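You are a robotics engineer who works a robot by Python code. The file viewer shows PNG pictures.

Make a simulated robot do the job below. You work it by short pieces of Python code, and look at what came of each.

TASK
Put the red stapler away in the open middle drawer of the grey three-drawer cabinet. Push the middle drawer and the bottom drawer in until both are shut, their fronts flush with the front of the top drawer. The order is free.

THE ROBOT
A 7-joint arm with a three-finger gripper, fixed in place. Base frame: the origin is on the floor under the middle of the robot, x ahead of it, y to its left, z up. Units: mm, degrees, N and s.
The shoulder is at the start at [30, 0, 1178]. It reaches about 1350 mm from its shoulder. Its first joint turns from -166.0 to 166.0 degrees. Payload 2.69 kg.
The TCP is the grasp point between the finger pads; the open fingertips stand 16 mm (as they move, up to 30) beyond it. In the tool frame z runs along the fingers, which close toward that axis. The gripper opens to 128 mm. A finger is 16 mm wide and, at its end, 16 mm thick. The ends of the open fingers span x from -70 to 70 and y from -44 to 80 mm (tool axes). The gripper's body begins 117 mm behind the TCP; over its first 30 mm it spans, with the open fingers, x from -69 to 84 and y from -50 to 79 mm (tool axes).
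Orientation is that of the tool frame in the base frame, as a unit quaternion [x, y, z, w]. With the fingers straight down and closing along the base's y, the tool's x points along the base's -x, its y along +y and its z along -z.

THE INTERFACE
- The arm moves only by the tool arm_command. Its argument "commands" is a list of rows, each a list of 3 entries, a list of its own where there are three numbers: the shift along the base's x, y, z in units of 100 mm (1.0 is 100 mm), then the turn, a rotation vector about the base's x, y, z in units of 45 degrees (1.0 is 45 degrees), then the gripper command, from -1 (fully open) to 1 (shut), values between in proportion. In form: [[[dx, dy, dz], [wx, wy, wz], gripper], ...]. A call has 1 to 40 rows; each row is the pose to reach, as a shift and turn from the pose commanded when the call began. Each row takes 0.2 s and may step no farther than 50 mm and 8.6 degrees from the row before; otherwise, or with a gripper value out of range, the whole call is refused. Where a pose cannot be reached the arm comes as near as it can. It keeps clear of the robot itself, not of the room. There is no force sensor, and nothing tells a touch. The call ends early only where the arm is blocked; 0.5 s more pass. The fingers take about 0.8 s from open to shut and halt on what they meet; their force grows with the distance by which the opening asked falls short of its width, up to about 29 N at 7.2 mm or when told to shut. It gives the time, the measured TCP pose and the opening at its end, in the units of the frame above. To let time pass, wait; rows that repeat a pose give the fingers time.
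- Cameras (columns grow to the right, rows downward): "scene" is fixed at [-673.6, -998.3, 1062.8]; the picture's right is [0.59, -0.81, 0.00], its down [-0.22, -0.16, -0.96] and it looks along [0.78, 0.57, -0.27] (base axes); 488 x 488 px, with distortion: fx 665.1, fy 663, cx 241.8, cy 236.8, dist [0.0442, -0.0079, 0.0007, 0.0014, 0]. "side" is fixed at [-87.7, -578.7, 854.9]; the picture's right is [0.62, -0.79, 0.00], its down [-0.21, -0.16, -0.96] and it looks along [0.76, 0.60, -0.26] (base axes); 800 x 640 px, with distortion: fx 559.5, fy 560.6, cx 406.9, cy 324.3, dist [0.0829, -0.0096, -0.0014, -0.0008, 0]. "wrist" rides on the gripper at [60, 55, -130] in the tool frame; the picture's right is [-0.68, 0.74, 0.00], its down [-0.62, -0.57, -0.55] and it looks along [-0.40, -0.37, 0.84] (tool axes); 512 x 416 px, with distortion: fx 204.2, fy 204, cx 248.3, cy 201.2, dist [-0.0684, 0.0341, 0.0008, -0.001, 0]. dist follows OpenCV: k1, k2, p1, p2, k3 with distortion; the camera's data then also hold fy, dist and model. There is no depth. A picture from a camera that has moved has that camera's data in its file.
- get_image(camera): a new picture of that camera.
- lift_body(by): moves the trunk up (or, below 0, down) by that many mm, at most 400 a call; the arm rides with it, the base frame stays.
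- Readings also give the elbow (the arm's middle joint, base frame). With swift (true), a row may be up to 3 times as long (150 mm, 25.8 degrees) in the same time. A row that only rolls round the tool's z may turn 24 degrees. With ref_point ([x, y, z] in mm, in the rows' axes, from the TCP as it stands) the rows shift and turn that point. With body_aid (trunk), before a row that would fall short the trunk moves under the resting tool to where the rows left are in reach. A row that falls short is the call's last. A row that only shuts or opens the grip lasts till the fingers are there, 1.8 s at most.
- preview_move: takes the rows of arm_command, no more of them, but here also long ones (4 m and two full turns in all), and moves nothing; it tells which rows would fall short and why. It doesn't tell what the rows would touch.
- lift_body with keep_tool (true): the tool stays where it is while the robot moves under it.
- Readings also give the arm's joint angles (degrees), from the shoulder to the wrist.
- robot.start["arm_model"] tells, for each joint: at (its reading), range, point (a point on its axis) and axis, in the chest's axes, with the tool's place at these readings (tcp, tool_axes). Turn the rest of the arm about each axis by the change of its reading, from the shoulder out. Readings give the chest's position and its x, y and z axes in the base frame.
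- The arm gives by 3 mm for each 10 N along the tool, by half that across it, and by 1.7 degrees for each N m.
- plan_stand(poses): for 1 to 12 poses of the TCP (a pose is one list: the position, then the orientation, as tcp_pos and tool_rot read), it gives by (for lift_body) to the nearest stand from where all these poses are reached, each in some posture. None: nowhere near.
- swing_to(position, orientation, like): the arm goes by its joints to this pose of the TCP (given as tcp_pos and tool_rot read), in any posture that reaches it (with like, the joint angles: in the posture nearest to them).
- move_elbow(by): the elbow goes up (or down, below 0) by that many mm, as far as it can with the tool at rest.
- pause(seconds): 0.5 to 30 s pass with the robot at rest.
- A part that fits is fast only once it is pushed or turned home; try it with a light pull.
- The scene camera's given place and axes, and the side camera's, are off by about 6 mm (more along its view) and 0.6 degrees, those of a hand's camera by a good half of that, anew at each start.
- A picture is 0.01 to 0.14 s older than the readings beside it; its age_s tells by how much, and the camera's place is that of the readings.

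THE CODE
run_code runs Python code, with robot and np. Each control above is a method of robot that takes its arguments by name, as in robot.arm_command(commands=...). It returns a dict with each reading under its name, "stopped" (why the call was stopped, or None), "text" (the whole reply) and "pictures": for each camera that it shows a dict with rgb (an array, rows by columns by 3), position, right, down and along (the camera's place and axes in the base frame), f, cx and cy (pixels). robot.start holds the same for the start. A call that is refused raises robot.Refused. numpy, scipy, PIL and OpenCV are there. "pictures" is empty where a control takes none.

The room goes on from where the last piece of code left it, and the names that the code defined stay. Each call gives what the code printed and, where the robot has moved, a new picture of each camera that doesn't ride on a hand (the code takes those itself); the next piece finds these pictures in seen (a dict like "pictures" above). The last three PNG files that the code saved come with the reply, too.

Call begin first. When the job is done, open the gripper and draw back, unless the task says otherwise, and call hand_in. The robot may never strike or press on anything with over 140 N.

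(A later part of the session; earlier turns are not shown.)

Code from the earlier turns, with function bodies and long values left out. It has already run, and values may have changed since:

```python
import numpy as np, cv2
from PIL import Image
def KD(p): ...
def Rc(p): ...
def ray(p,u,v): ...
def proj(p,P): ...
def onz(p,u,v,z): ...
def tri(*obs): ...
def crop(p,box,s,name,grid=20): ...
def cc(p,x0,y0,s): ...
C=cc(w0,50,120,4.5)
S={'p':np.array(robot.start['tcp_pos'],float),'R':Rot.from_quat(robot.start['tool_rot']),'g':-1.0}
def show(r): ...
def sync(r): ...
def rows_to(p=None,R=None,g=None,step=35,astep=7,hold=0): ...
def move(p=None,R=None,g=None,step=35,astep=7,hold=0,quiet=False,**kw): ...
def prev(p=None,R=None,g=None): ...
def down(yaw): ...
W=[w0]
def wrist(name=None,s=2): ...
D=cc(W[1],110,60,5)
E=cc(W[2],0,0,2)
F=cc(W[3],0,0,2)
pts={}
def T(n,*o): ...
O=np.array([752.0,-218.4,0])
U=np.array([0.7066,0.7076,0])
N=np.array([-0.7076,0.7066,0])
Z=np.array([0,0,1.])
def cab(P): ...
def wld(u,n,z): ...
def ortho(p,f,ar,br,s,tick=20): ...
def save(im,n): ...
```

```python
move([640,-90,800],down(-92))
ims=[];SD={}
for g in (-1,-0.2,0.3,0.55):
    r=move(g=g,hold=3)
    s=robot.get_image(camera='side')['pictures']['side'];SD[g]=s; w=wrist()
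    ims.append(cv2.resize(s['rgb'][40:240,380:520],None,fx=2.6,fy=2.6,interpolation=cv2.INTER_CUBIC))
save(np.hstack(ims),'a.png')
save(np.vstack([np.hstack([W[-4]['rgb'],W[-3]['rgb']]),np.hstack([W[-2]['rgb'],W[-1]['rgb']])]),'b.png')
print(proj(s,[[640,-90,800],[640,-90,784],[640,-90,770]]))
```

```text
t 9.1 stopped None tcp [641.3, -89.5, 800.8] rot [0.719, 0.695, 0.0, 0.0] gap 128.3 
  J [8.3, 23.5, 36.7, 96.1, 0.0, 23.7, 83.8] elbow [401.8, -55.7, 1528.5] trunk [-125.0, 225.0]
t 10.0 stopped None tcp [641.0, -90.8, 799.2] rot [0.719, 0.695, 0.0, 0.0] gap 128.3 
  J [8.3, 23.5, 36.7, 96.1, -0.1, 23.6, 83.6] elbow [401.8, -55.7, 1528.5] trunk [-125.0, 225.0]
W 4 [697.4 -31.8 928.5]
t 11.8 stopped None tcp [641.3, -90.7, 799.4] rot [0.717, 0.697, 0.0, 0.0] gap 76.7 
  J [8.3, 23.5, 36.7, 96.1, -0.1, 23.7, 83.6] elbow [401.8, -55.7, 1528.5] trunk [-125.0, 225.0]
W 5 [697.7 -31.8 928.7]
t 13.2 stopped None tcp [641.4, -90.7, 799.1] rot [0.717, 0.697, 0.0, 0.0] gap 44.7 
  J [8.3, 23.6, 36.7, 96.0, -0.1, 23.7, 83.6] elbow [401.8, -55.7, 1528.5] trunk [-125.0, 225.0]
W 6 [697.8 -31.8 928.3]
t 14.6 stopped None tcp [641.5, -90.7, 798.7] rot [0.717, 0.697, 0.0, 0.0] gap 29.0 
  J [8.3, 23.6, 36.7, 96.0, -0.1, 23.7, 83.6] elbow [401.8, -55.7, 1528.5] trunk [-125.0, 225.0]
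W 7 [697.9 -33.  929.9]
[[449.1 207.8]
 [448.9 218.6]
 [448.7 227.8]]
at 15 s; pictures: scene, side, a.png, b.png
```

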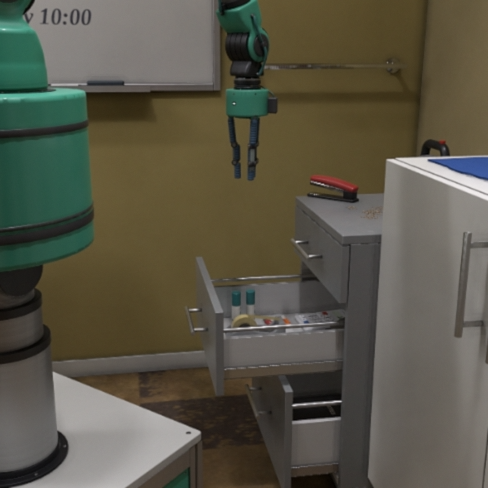

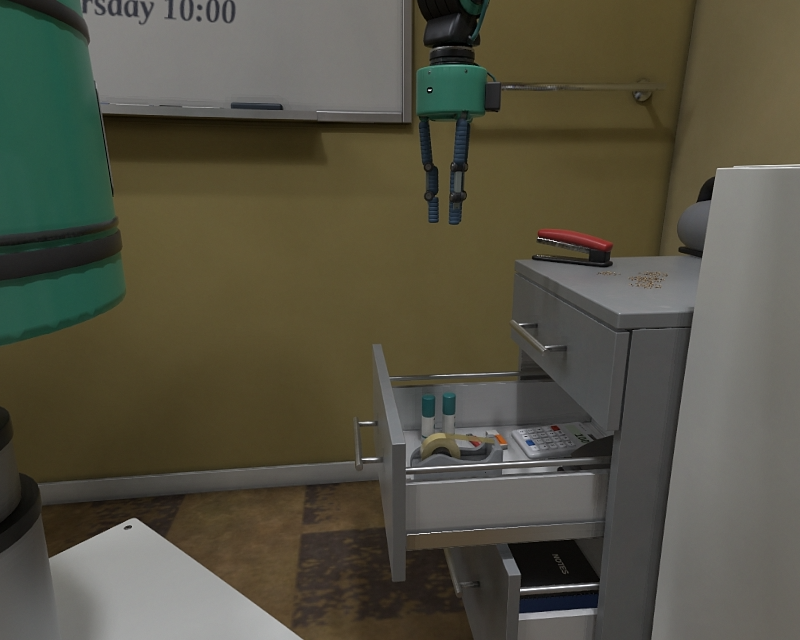

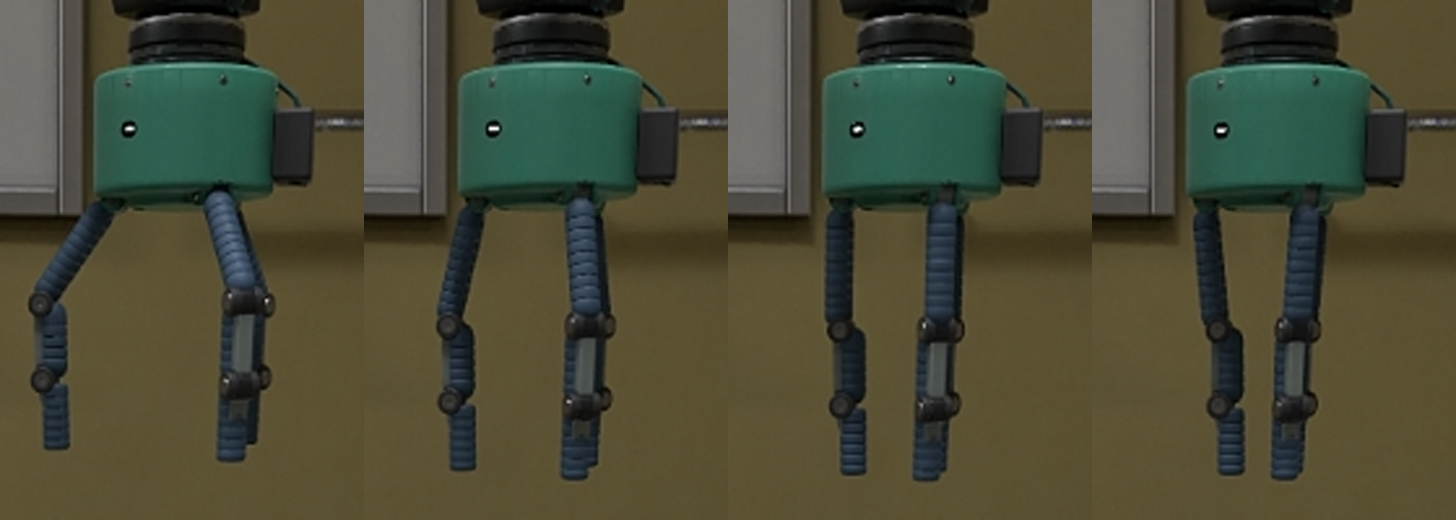

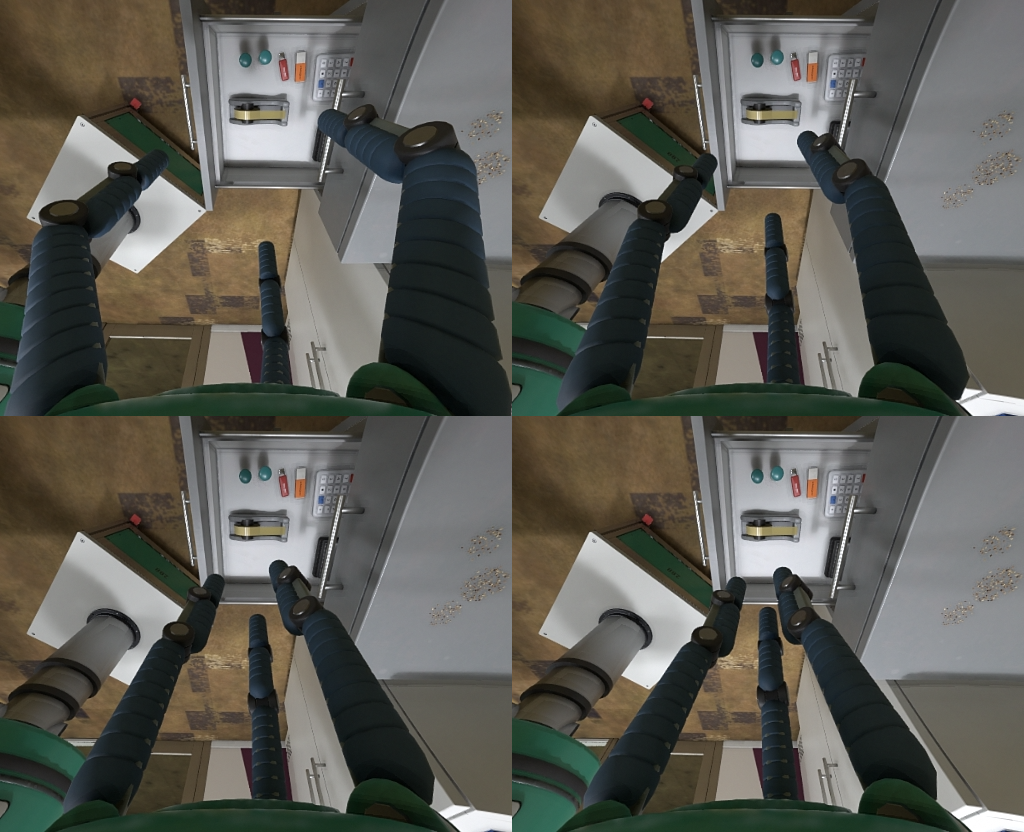

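```python
print('vac',cab(tri(E(288,586),F(378,680),D(110+0,0) if False else C(316,878))[0]))
move([640,-90,850],g=-1)
move([885,-171,850]); wrist('a.png')
move([930,-171,800]); wrist('b.png')
f=lambda z:(lambda a,b:a*np.array([1,0,0])+b*np.array([0,1,0])+z*Z)
save(np.hstack([ortho(W[i],f(680),(860,1000),(-280,-40),3.5) for i in (-2,-1)]),'c.png')
```

```text
vac [-129.7 -373.5  680.8]
t 15.8 stopped None tcp [640.0, -89.6, 848.8] rot [0.718, 0.696, -0.002, 0.0] gap 127.3 
  J [8.2, 19.6, 35.0, 98.0, -0.3, 27.5, 83.9] elbow [368.0, -50.0, 1559.9] trunk [-125.0, 225.0]
t 17.9 stopped None tcp [885.8, -171.1, 850.7] rot [0.718, 0.696, -0.002, -0.001] gap 127.3 
  J [11.2, 45.2, 22.0, 64.9, -0.2, 48.2, 80.7] elbow [488.0, -92.5, 1438.6] trunk [-125.0, 225.0]
W 8 [ 943.5 -113.2  979.8]
t 18.7 stopped None tcp [929.8, -172.2, 798.5] rot [0.718, 0.696, -0.002, -0.001] gap 127.3 
  J [10.7, 54.3, 19.5, 56.3, -0.2, 50.2, 81.3] elbow [521.1, -91.5, 1373.4] trunk [-125.0, 225.0]
W 9 [ 988.2 -112.4  928.4]
at 19 s; pictures: scene, side, a.png, b.png, c.png
```

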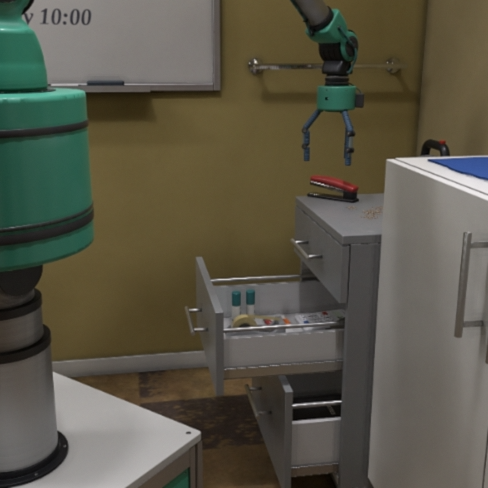

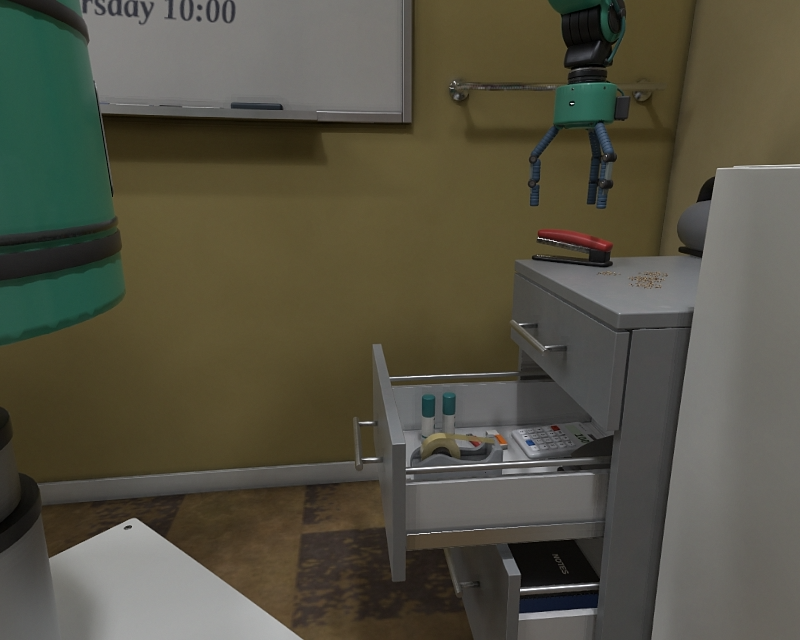

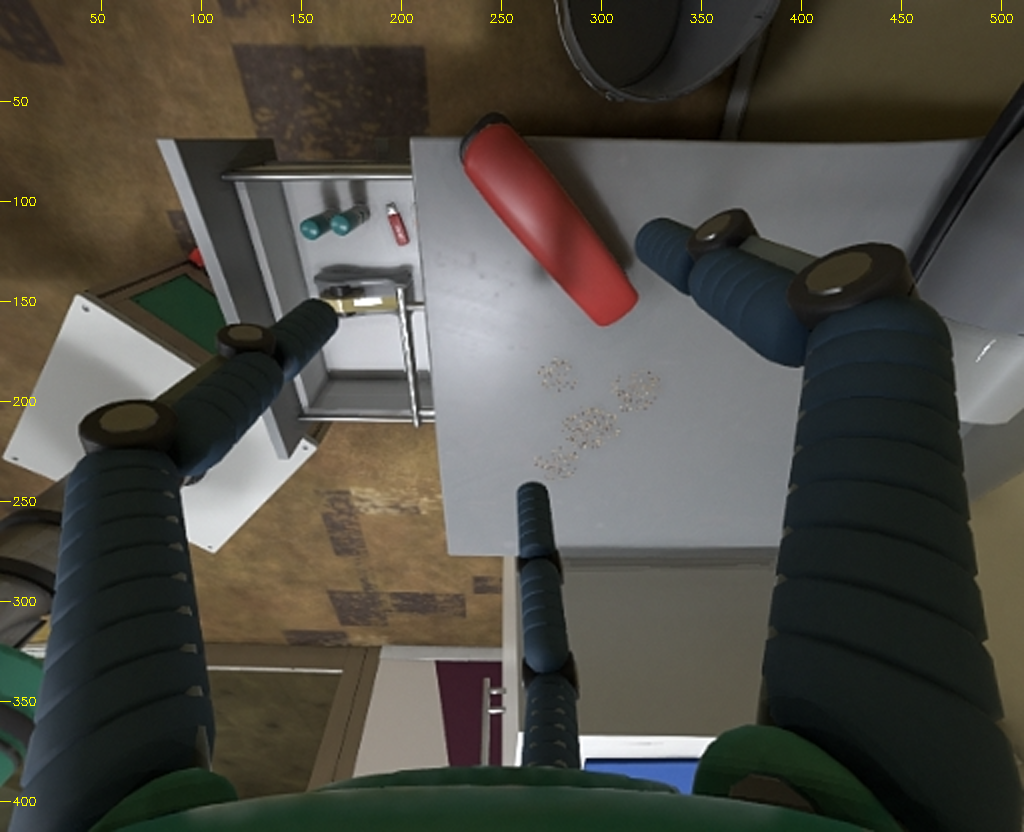

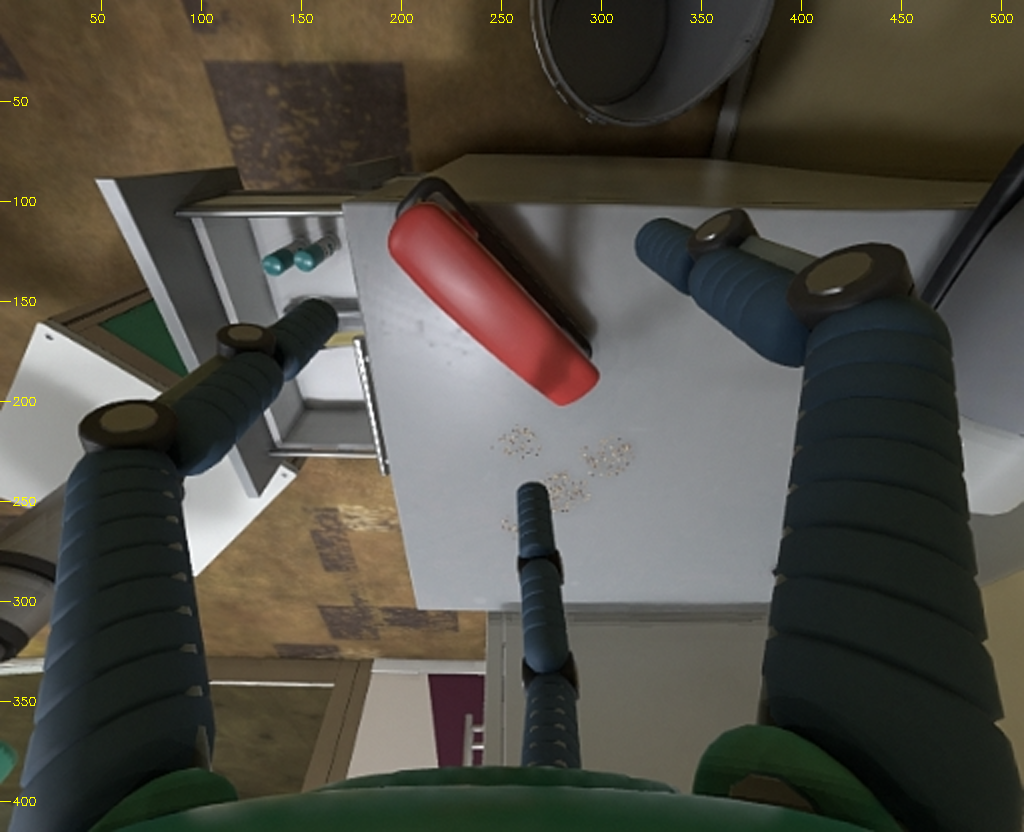

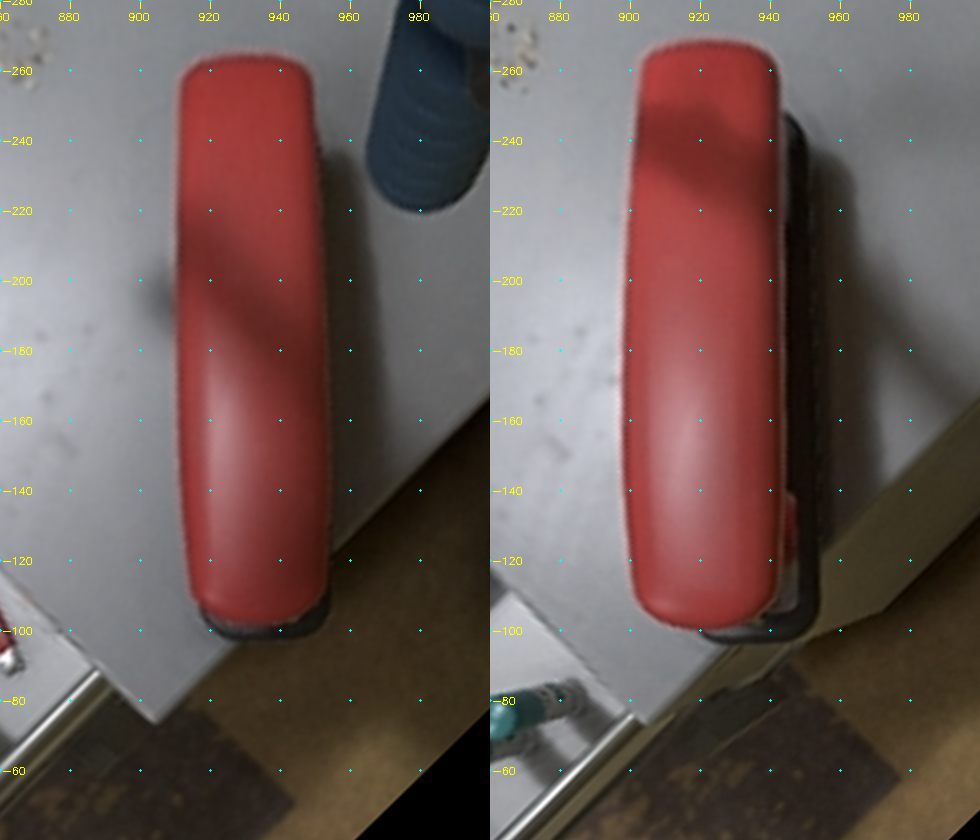

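```python
move([924,-177,780],down(-91.6),g=-0.7,hold=2)
move([924,-177,716],step=16,hold=1); wrist('a.png')
s=robot.get_image(camera='side')['pictures']['side'];crop(s,(500,150,660,300),6,'b.png',10)
```

```text
t 19.5 stopped None tcp [924.9, -176.8, 780.1] rot [0.718, 0.696, -0.002, 0.0] gap 108.8 
  J [11.1, 54.8, 20.2, 56.6, -0.2, 48.6, 80.8] elbow [524.6, -97.0, 1364.4] trunk [-125.0, 225.0]
t 21.0 stopped None tcp [923.9, -177.5, 715.9] rot [0.718, 0.696, -0.002, -0.001] gap 108.8 
  J [11.2, 59.7, 20.7, 53.9, -0.2, 46.0, 80.8] elbow [536.2, -99.8, 1321.0] trunk [-125.0, 225.0]
W 10 [ 982.2 -119.3  843.8]
at 21 s; pictures: scene, side, a.png, b.png
```

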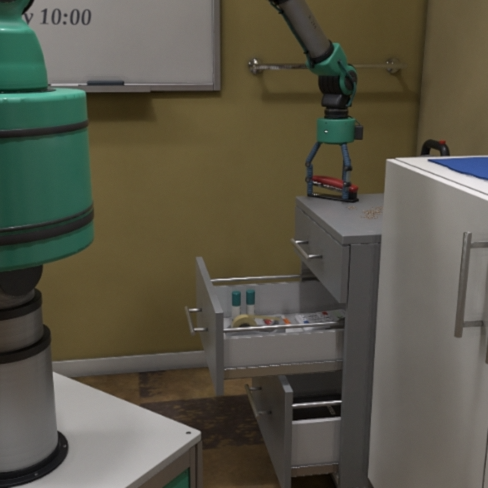

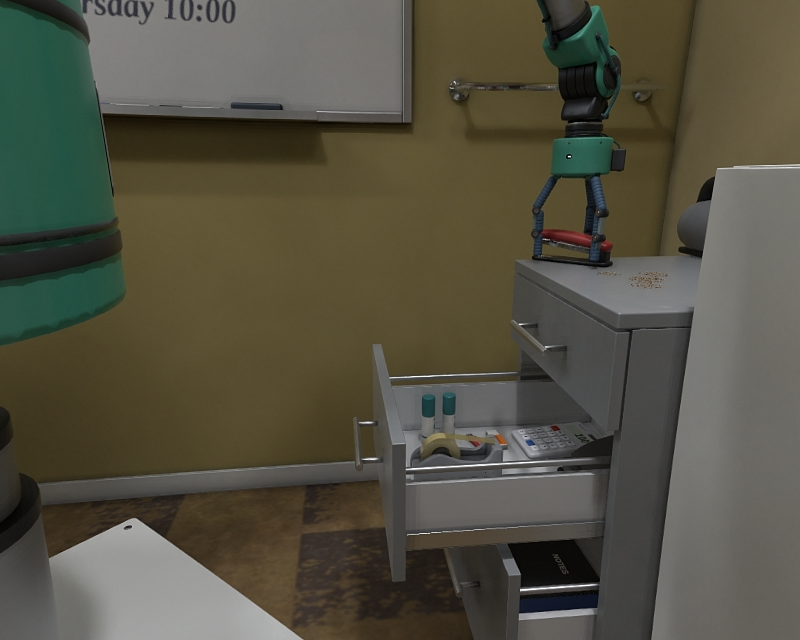

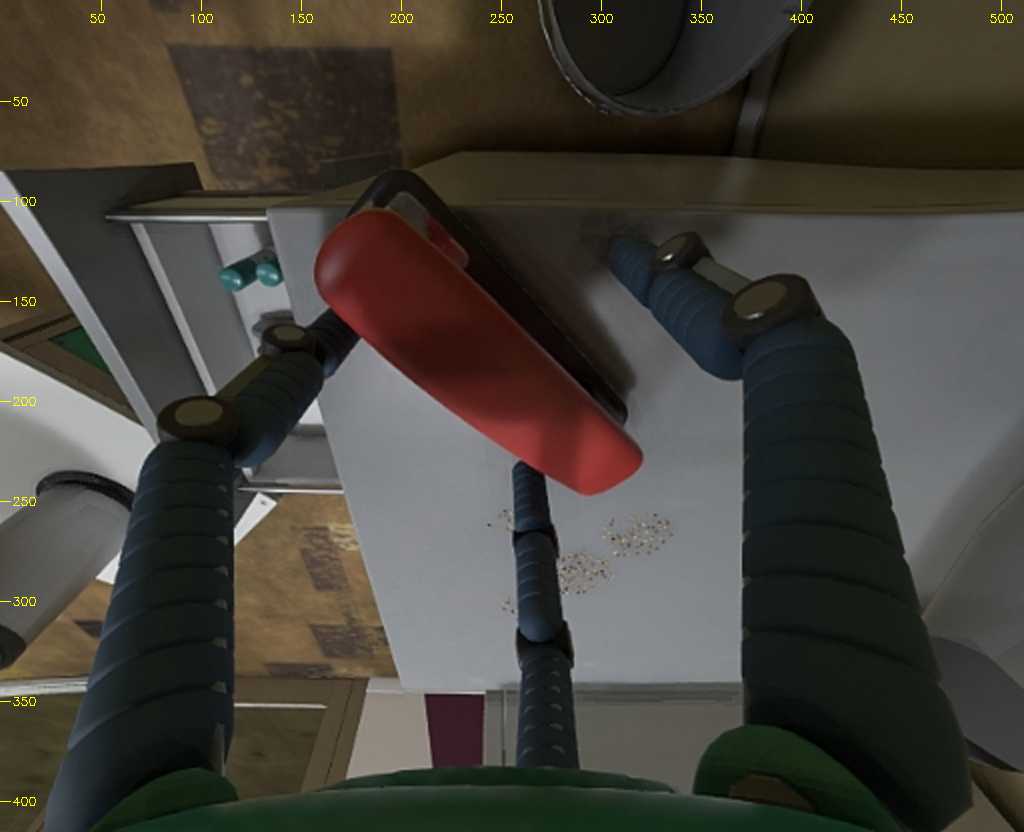

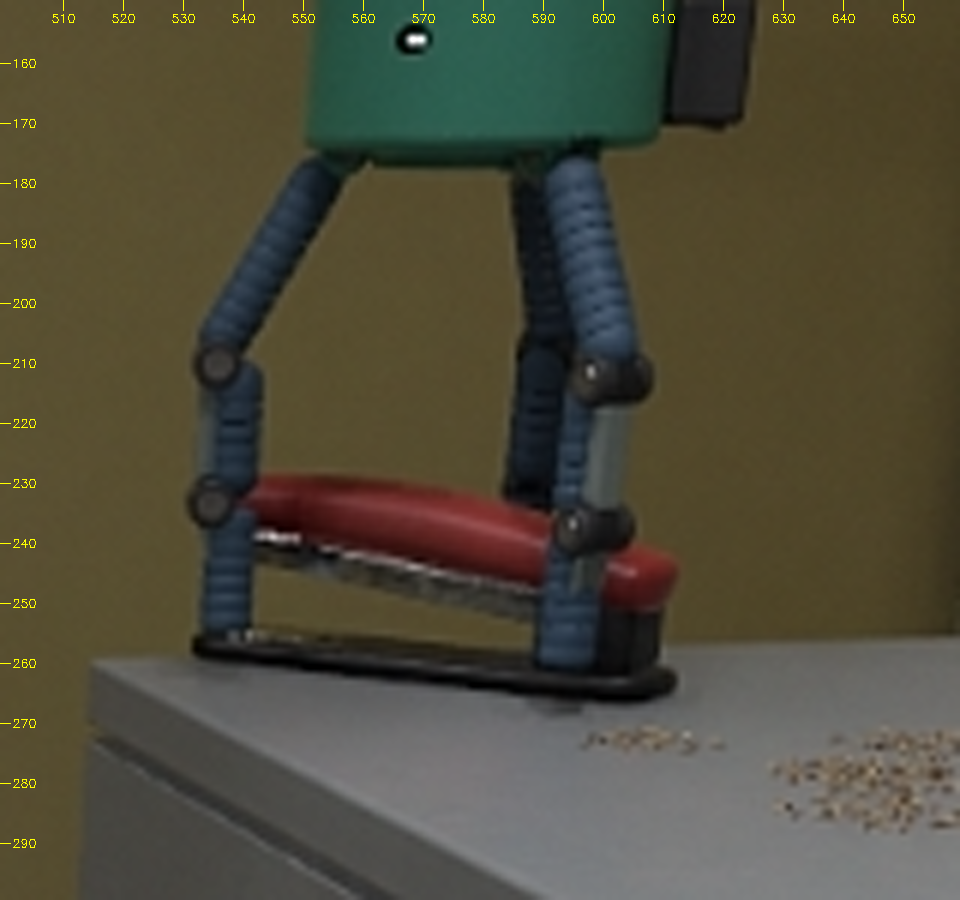

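```python
move([924,-177,712],g=-0.15,hold=3); wrist('a.png')
s=robot.get_image(camera='side')['pictures']['side'];crop(s,(500,150,660,300),6,'b.png',10)
```

```text
t 21.8 stopped None tcp [924.7, -177.6, 711.2] rot [0.718, 0.696, -0.003, 0.0] gap 73.6 
  J [11.1, 60.1, 20.7, 53.7, -0.3, 45.8, 80.9] elbow [539.0, -98.0, 1317.3] trunk [-125.0, 225.0]
W 11 [ 981.9 -119.   839.2]
at 22 s; pictures: scene, side, a.png, b.png
```

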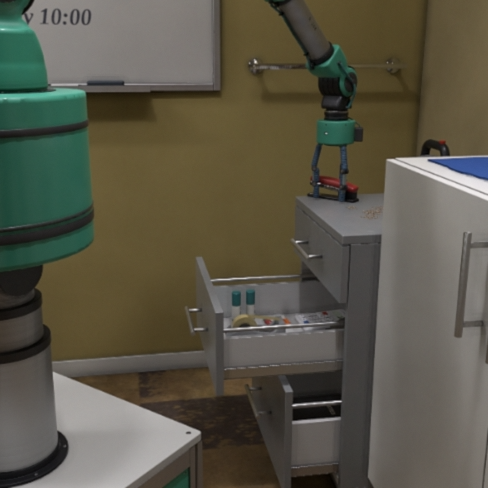

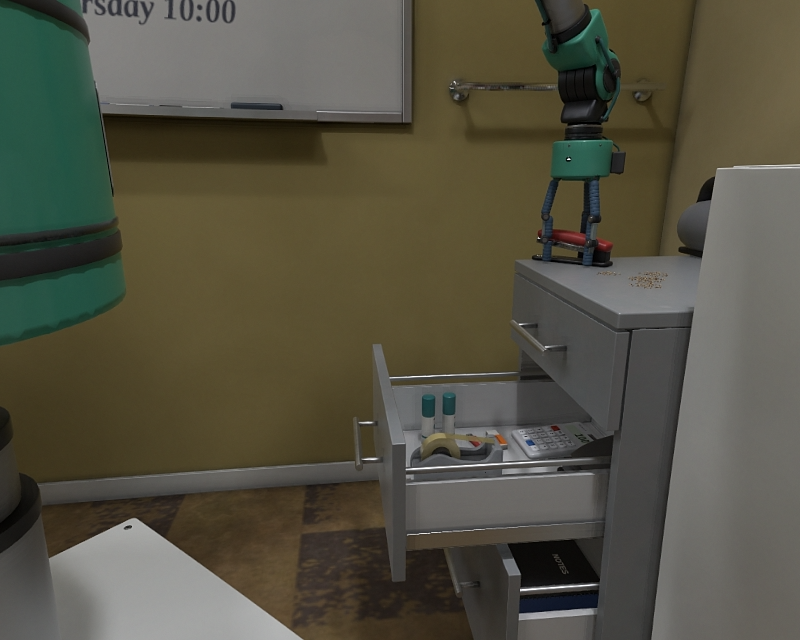

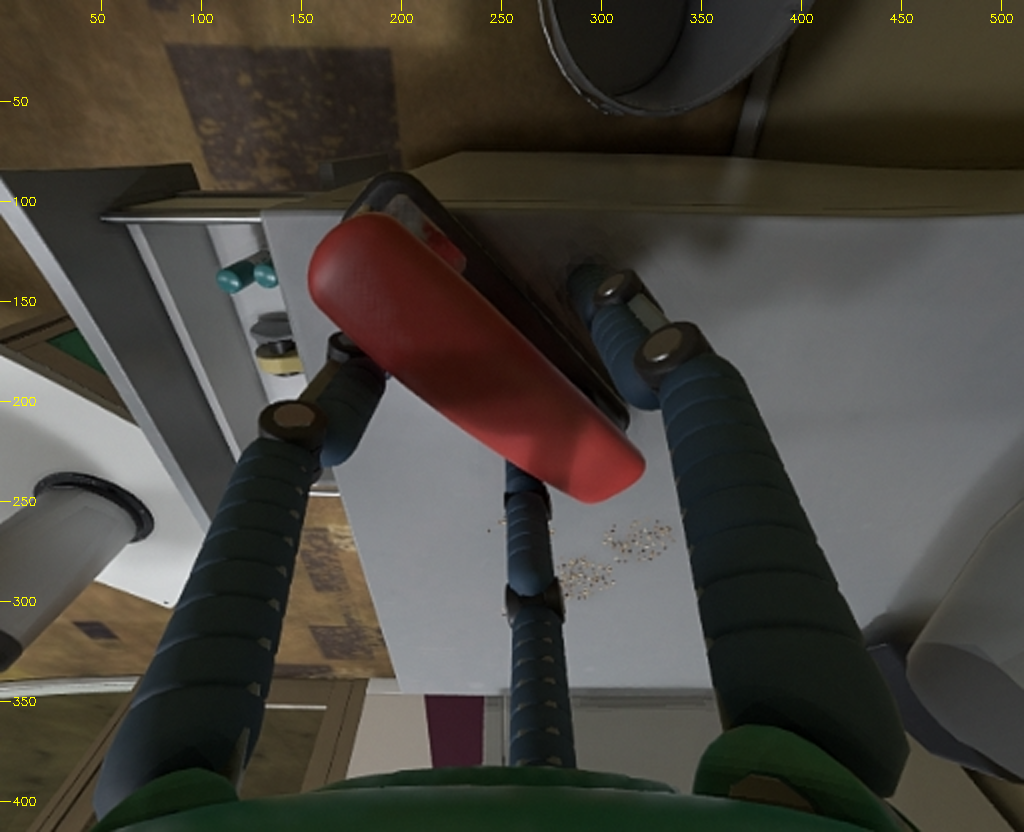

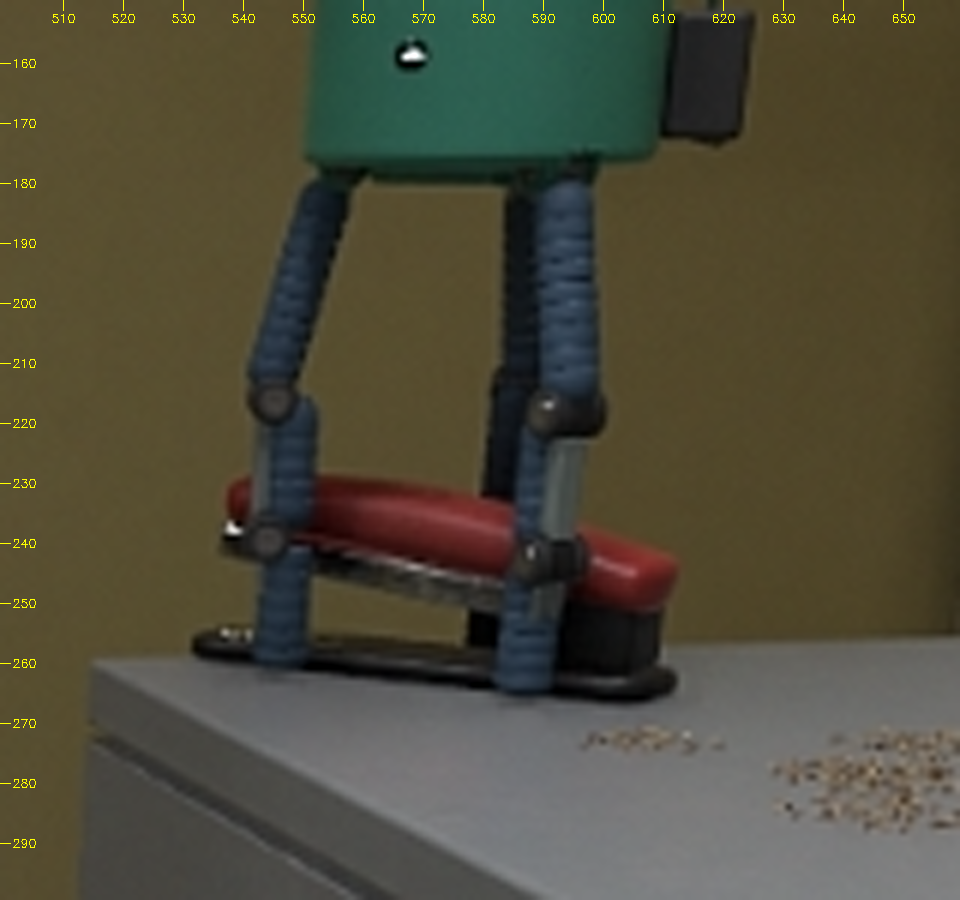

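```python
rows=[[[0,0,0],[0,0,0],g] for g in (-0.05,0.05,0.12,0.2,0.3,0.5,1,1,1)]
r=robot.arm_command(commands=rows);S['g']=1;S['r']=r;show(r); wrist('a.png')
s=robot.get_image(camera='side')['pictures']['side'];crop(s,(500,150,660,300),6,'b.png',10)
```

```text
t 25.2 stopped None tcp [924.2, -177.6, 711.4] rot [0.718, 0.696, -0.002, 0.001] gap 55.5 
  J [11.2, 59.8, 20.9, 54.0, -0.2, 45.3, 80.8] elbow [537.9, -103.9, 1312.9] trunk [-125.0, 225.0]
W 12 [ 980.6 -119.3  839.6]
at 25 s; pictures: scene, side, a.png, b.png
```

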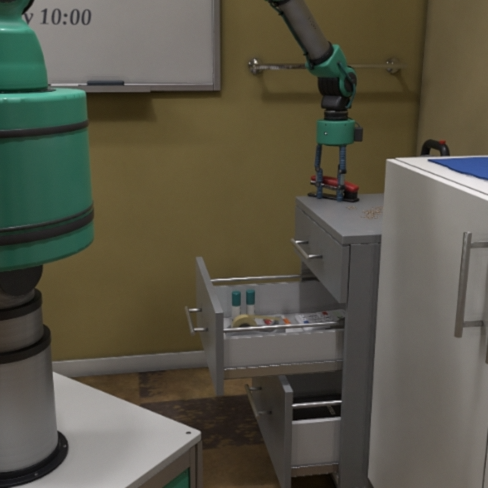

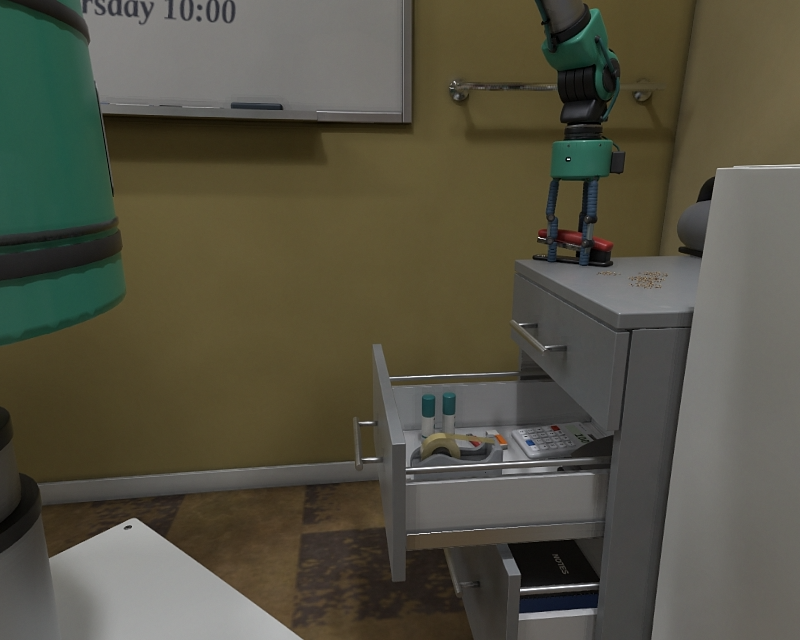

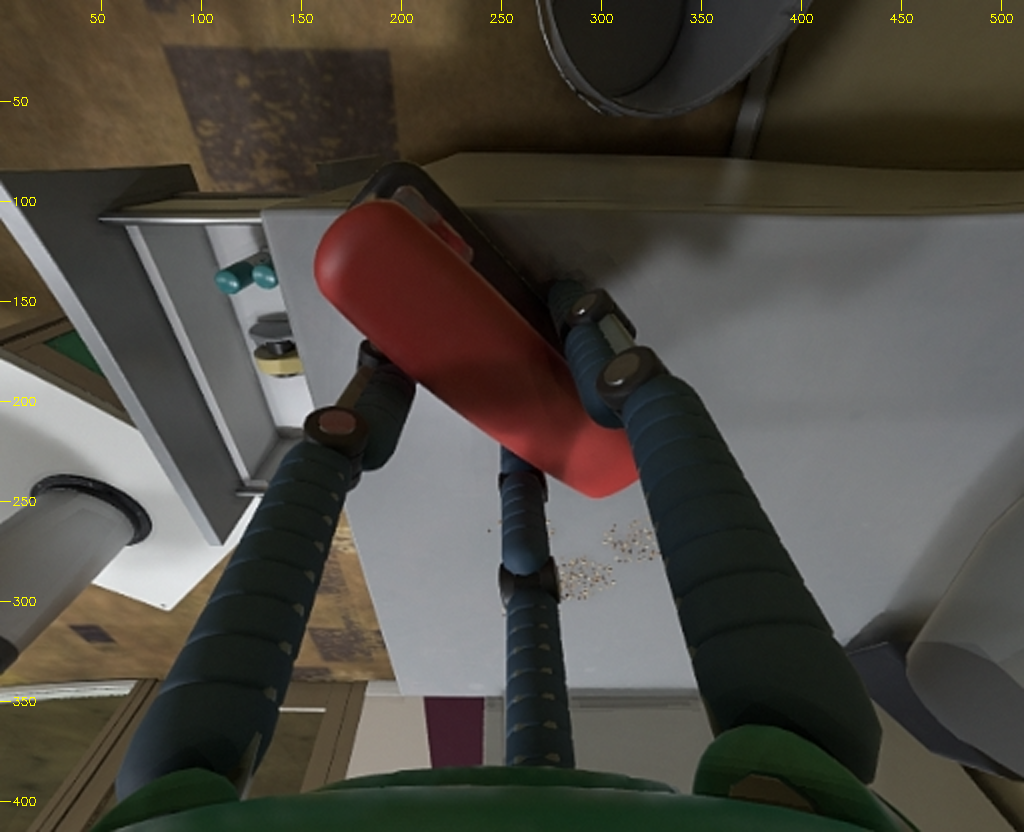

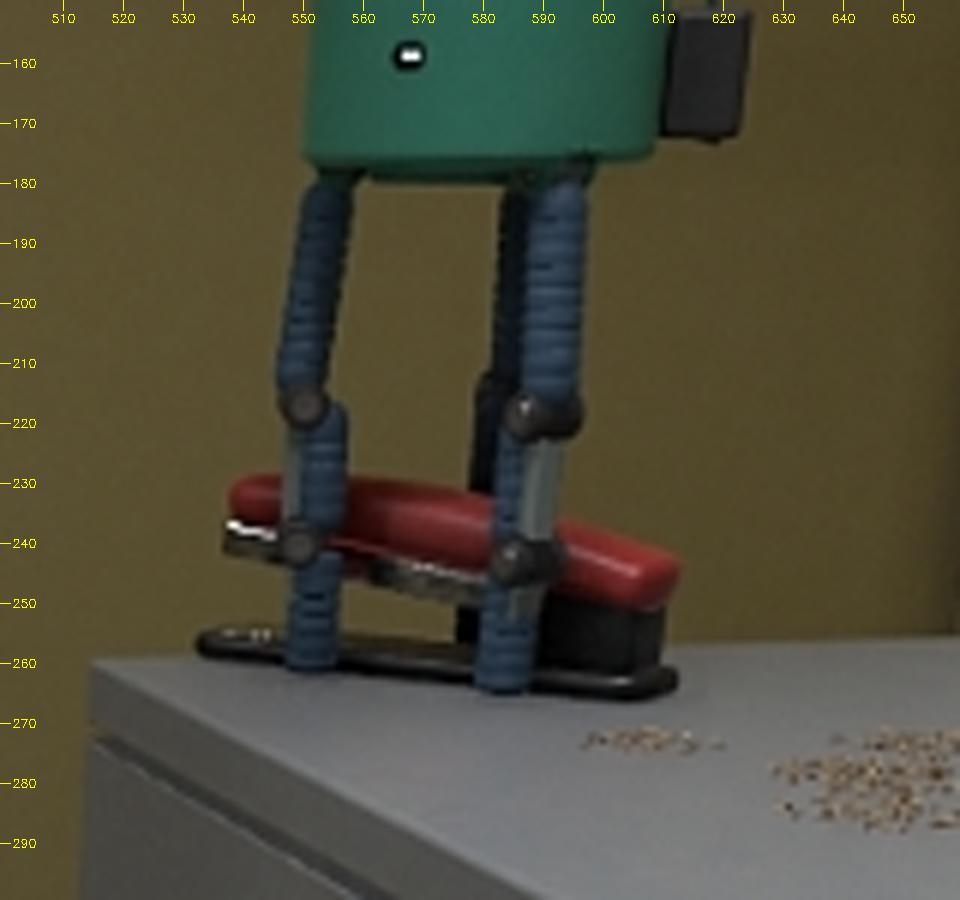

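```python
move([924,-177,735],step=8)
move([924,-177,780],step=15); wrist('a.png')
s=robot.get_image(camera='side')['pictures']['side'];crop(s,(500,130,660,280),6,'b.png',10)
PL=wld(-105,130,375)
print(PL)
print(robot.plan_stand(poses=[list(map(float,PL))+list(map(float,down(-45).as_quat())), list(map(float,PL+[0,0,400]))+list(map(float,down(-45).as_quat()))])['text'])
prev(PL,down(-45))
```

```text
t 26.2 stopped None tcp [925.5, -176.4, 734.8] rot [0.718, 0.696, -0.002, 0.001] gap 55.5 
  J [11.1, 57.9, 20.8, 55.0, -0.2, 46.3, 80.9] elbow [534.6, -99.9, 1334.0] trunk [-125.0, 225.0]
t 27.2 stopped None tcp [925.9, -177.5, 779.7] rot [0.718, 0.696, -0.002, 0.001] gap 55.5 
  J [11.2, 54.6, 20.4, 56.7, -0.2, 48.3, 80.8] elbow [524.7, -94.4, 1365.9] trunk [-125.0, 225.0]
W 13 [ 982.  -119.7  908.7]
[ 585.8 -200.8  375. ]
by: 0.0
every row is in reach
at 27 s; pictures: scene, side, a.png, b.png
```

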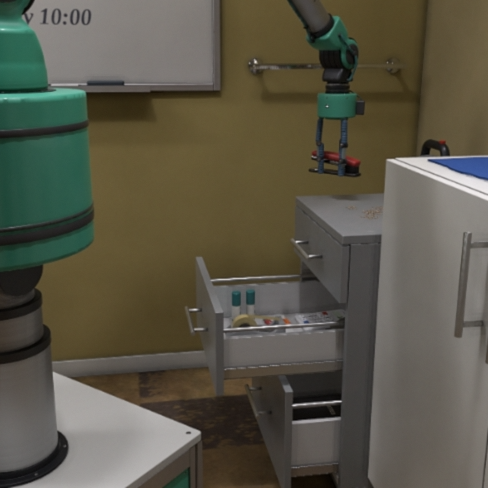

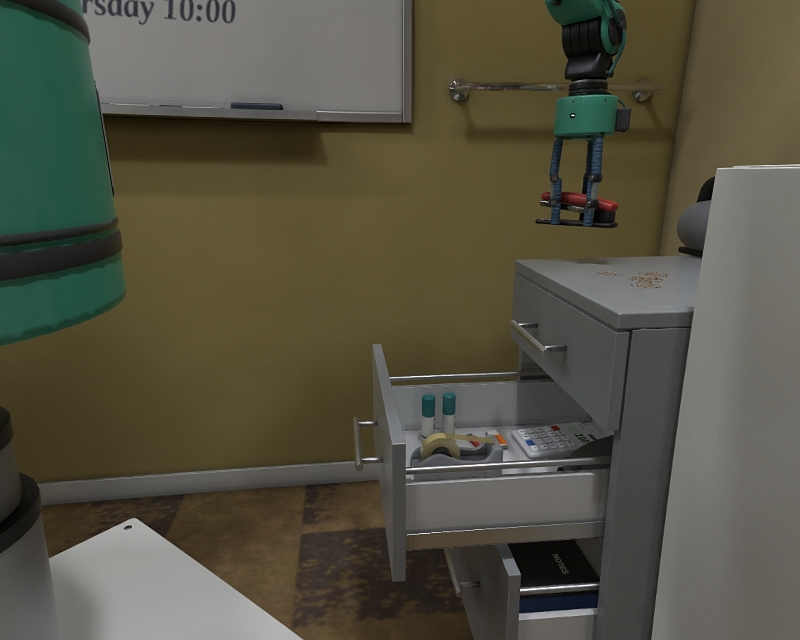

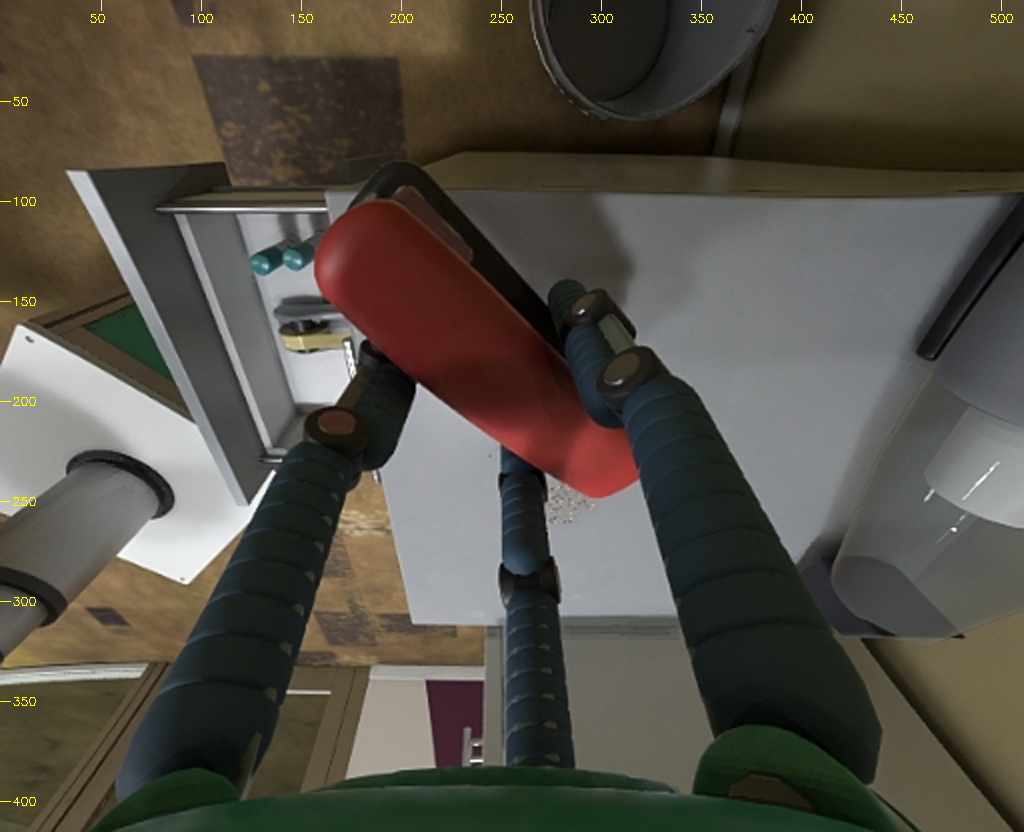

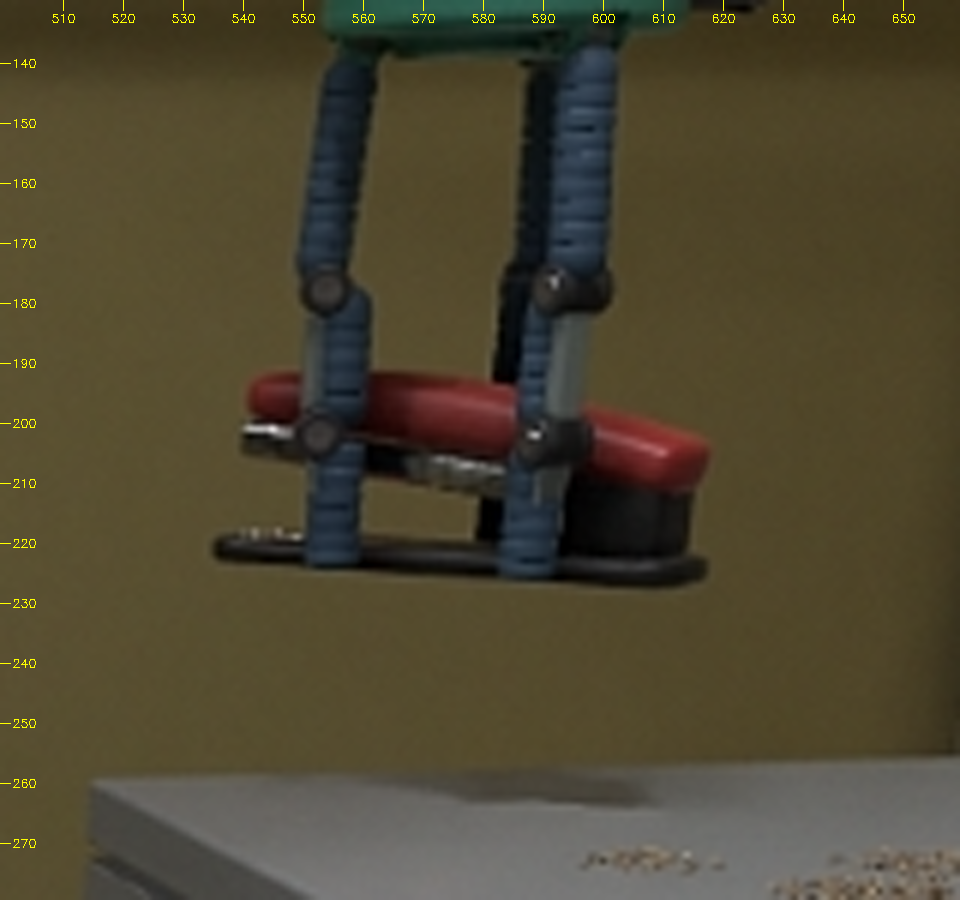

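```python
move(wld(-60,140,790),down(-45),step=25,astep=5)
move(wld(-104,140,740),step=20)
move(wld(-104,140,600),step=20); wrist('a.png')
save(np.hstack([ortho(W[i],lambda a,b:wld(a,b,341),(-220,220),(-60,300),1.6,40) for i in (6,-1)]),'b.png')
```

```text
t 30.2 stopped None tcp [611.1, -162.0, 790.6] rot [0.381, 0.924, -0.001, 0.0] gap 55.5 
  J [15.5, 23.1, 39.0, 96.4, -0.4, 21.4, 29.7] elbow [388.9, -98.8, 1526.0] trunk [-125.0, 225.0]
t 31.4 stopped None tcp [579.7, -192.2, 740.4] rot [0.381, 0.924, -0.002, 0.001] gap 55.5 
  J [19.2, 26.2, 41.5, 95.7, -0.5, 16.5, 26.2] elbow [403.9, -128.2, 1494.8] trunk [-132.0, 218.0]
t 33.2 stopped None tcp [581.4, -191.2, 599.5] rot [0.381, 0.924, -0.001, 0.0] gap 55.5 
  J [19.0, 40.2, 44.7, 85.8, -1.0, 9.3, 26.9] elbow [461.2, -145.9, 1375.1] trunk [-132.0, 218.0]
W 14 [ 577.9 -110.6  729.6]
at 33 s; pictures: scene, side, a.png, b.png
```

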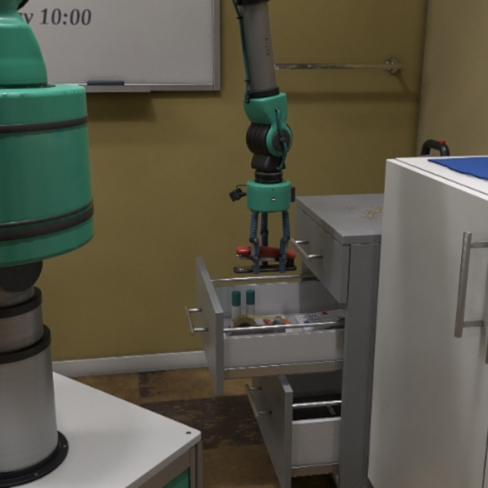

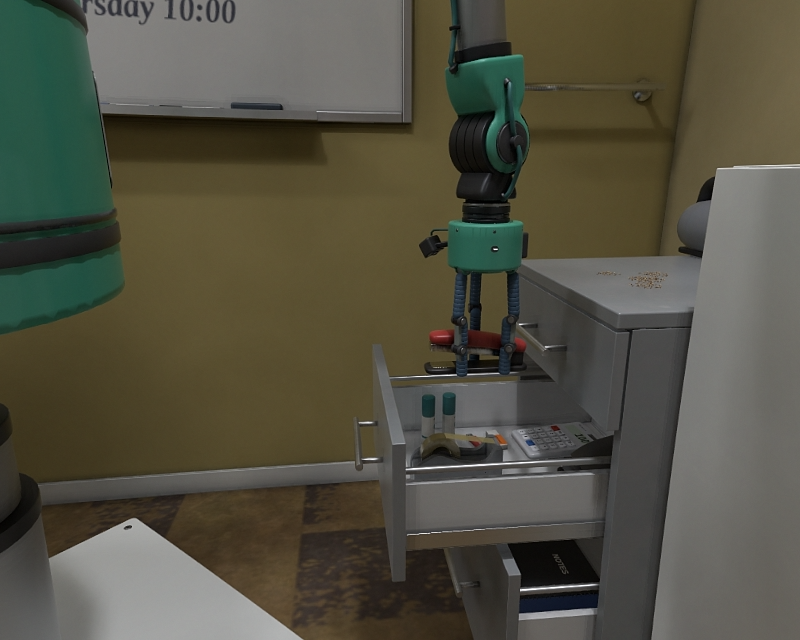

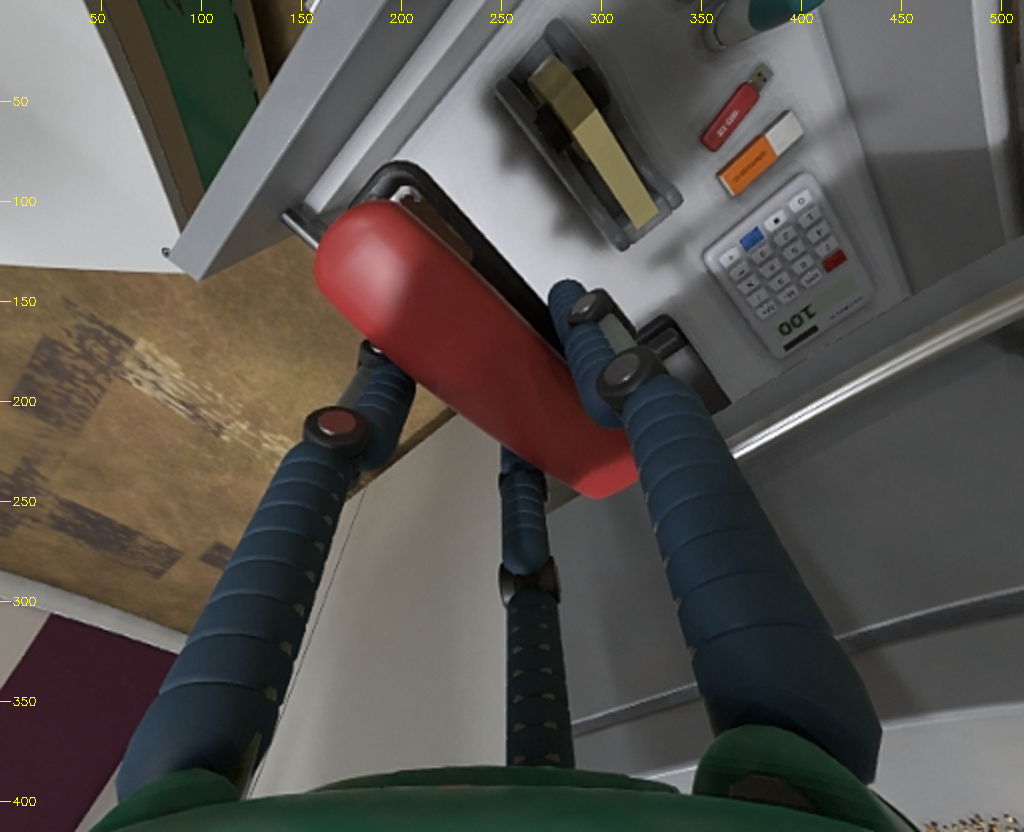

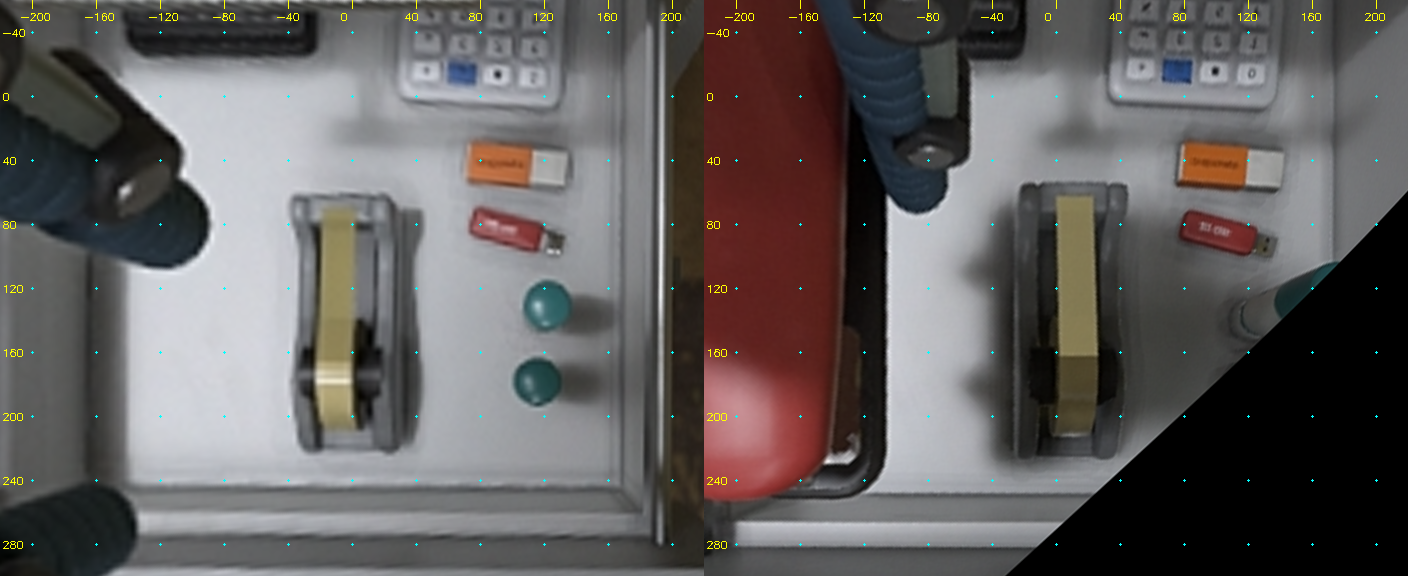

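```python
from scipy.optimize import least_squares
def blob(p,X,kind,rad=7):
    u,v=proj(p,X)[0]
    if not(8<u<504 and 8<v<408): return None
    im=p['rgb'].astype(float);R_,G_,B_=im[...,0],im[...,1],im[...,2];s=im.sum(2)+20
    sc={'blue':(B_-R_)/s*((B_-G_)>15),'red':(R_-G_)/s,'orange':(R_-B_)/s,'teal':(G_-R_)/s}[kind]
    yy,xx=np.mgrid[:416,:512]; d=np.linalg.norm(X-p['position']); 
    m=(xx-u)**2+(yy-v)**2<(rad*204/d)**2
    w=sc*m; mx=w.max()
    if mx<0.13: return None
    lab=cv2.connectedComponents((w>mx*.45).astype(np.uint8))[1]; l=lab[np.unravel_index(w.argmax(),w.shape)]
    w=np.minimum(w,mx*.7)*(lab==l)
    return (xx*w).sum()/w.sum(),(yy*w).sum()/w.sum()
feat={'blue':(wld(70,-6,353),'blue',22),'redk':(wld(117,-72,358),'red',22),'orange':(wld(91,48,352),'orange',32)}
obs={}
tiles=[]
for k,(X,kind,rad) in feat.items():
    obs[k]=[];row=[]
    for i in (0,1,2,3,4,5,6,7,14):
        b=blob(W[i],X,kind,rad)
        u,v=b if b else proj(W[i],X)[0]
        t=cv2.resize(cv2.getRectSubPix(W[i]['rgb'],(31,31),(float(u),float(v))),(124,124),interpolation=cv2.INTER_CUBIC)
        if b: obs[k].append((i,u,v)); cv2.circle(t,(62,62),2,(0,255,0),-1)
        row.append(t)
    tiles.append(np.hstack(row))
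save(np.vstack(tiles),'a.png')
crop(W[4],(170,0,400,280),4,'b.png')
```

```text
at 33 s; pictures: a.png, b.png
```

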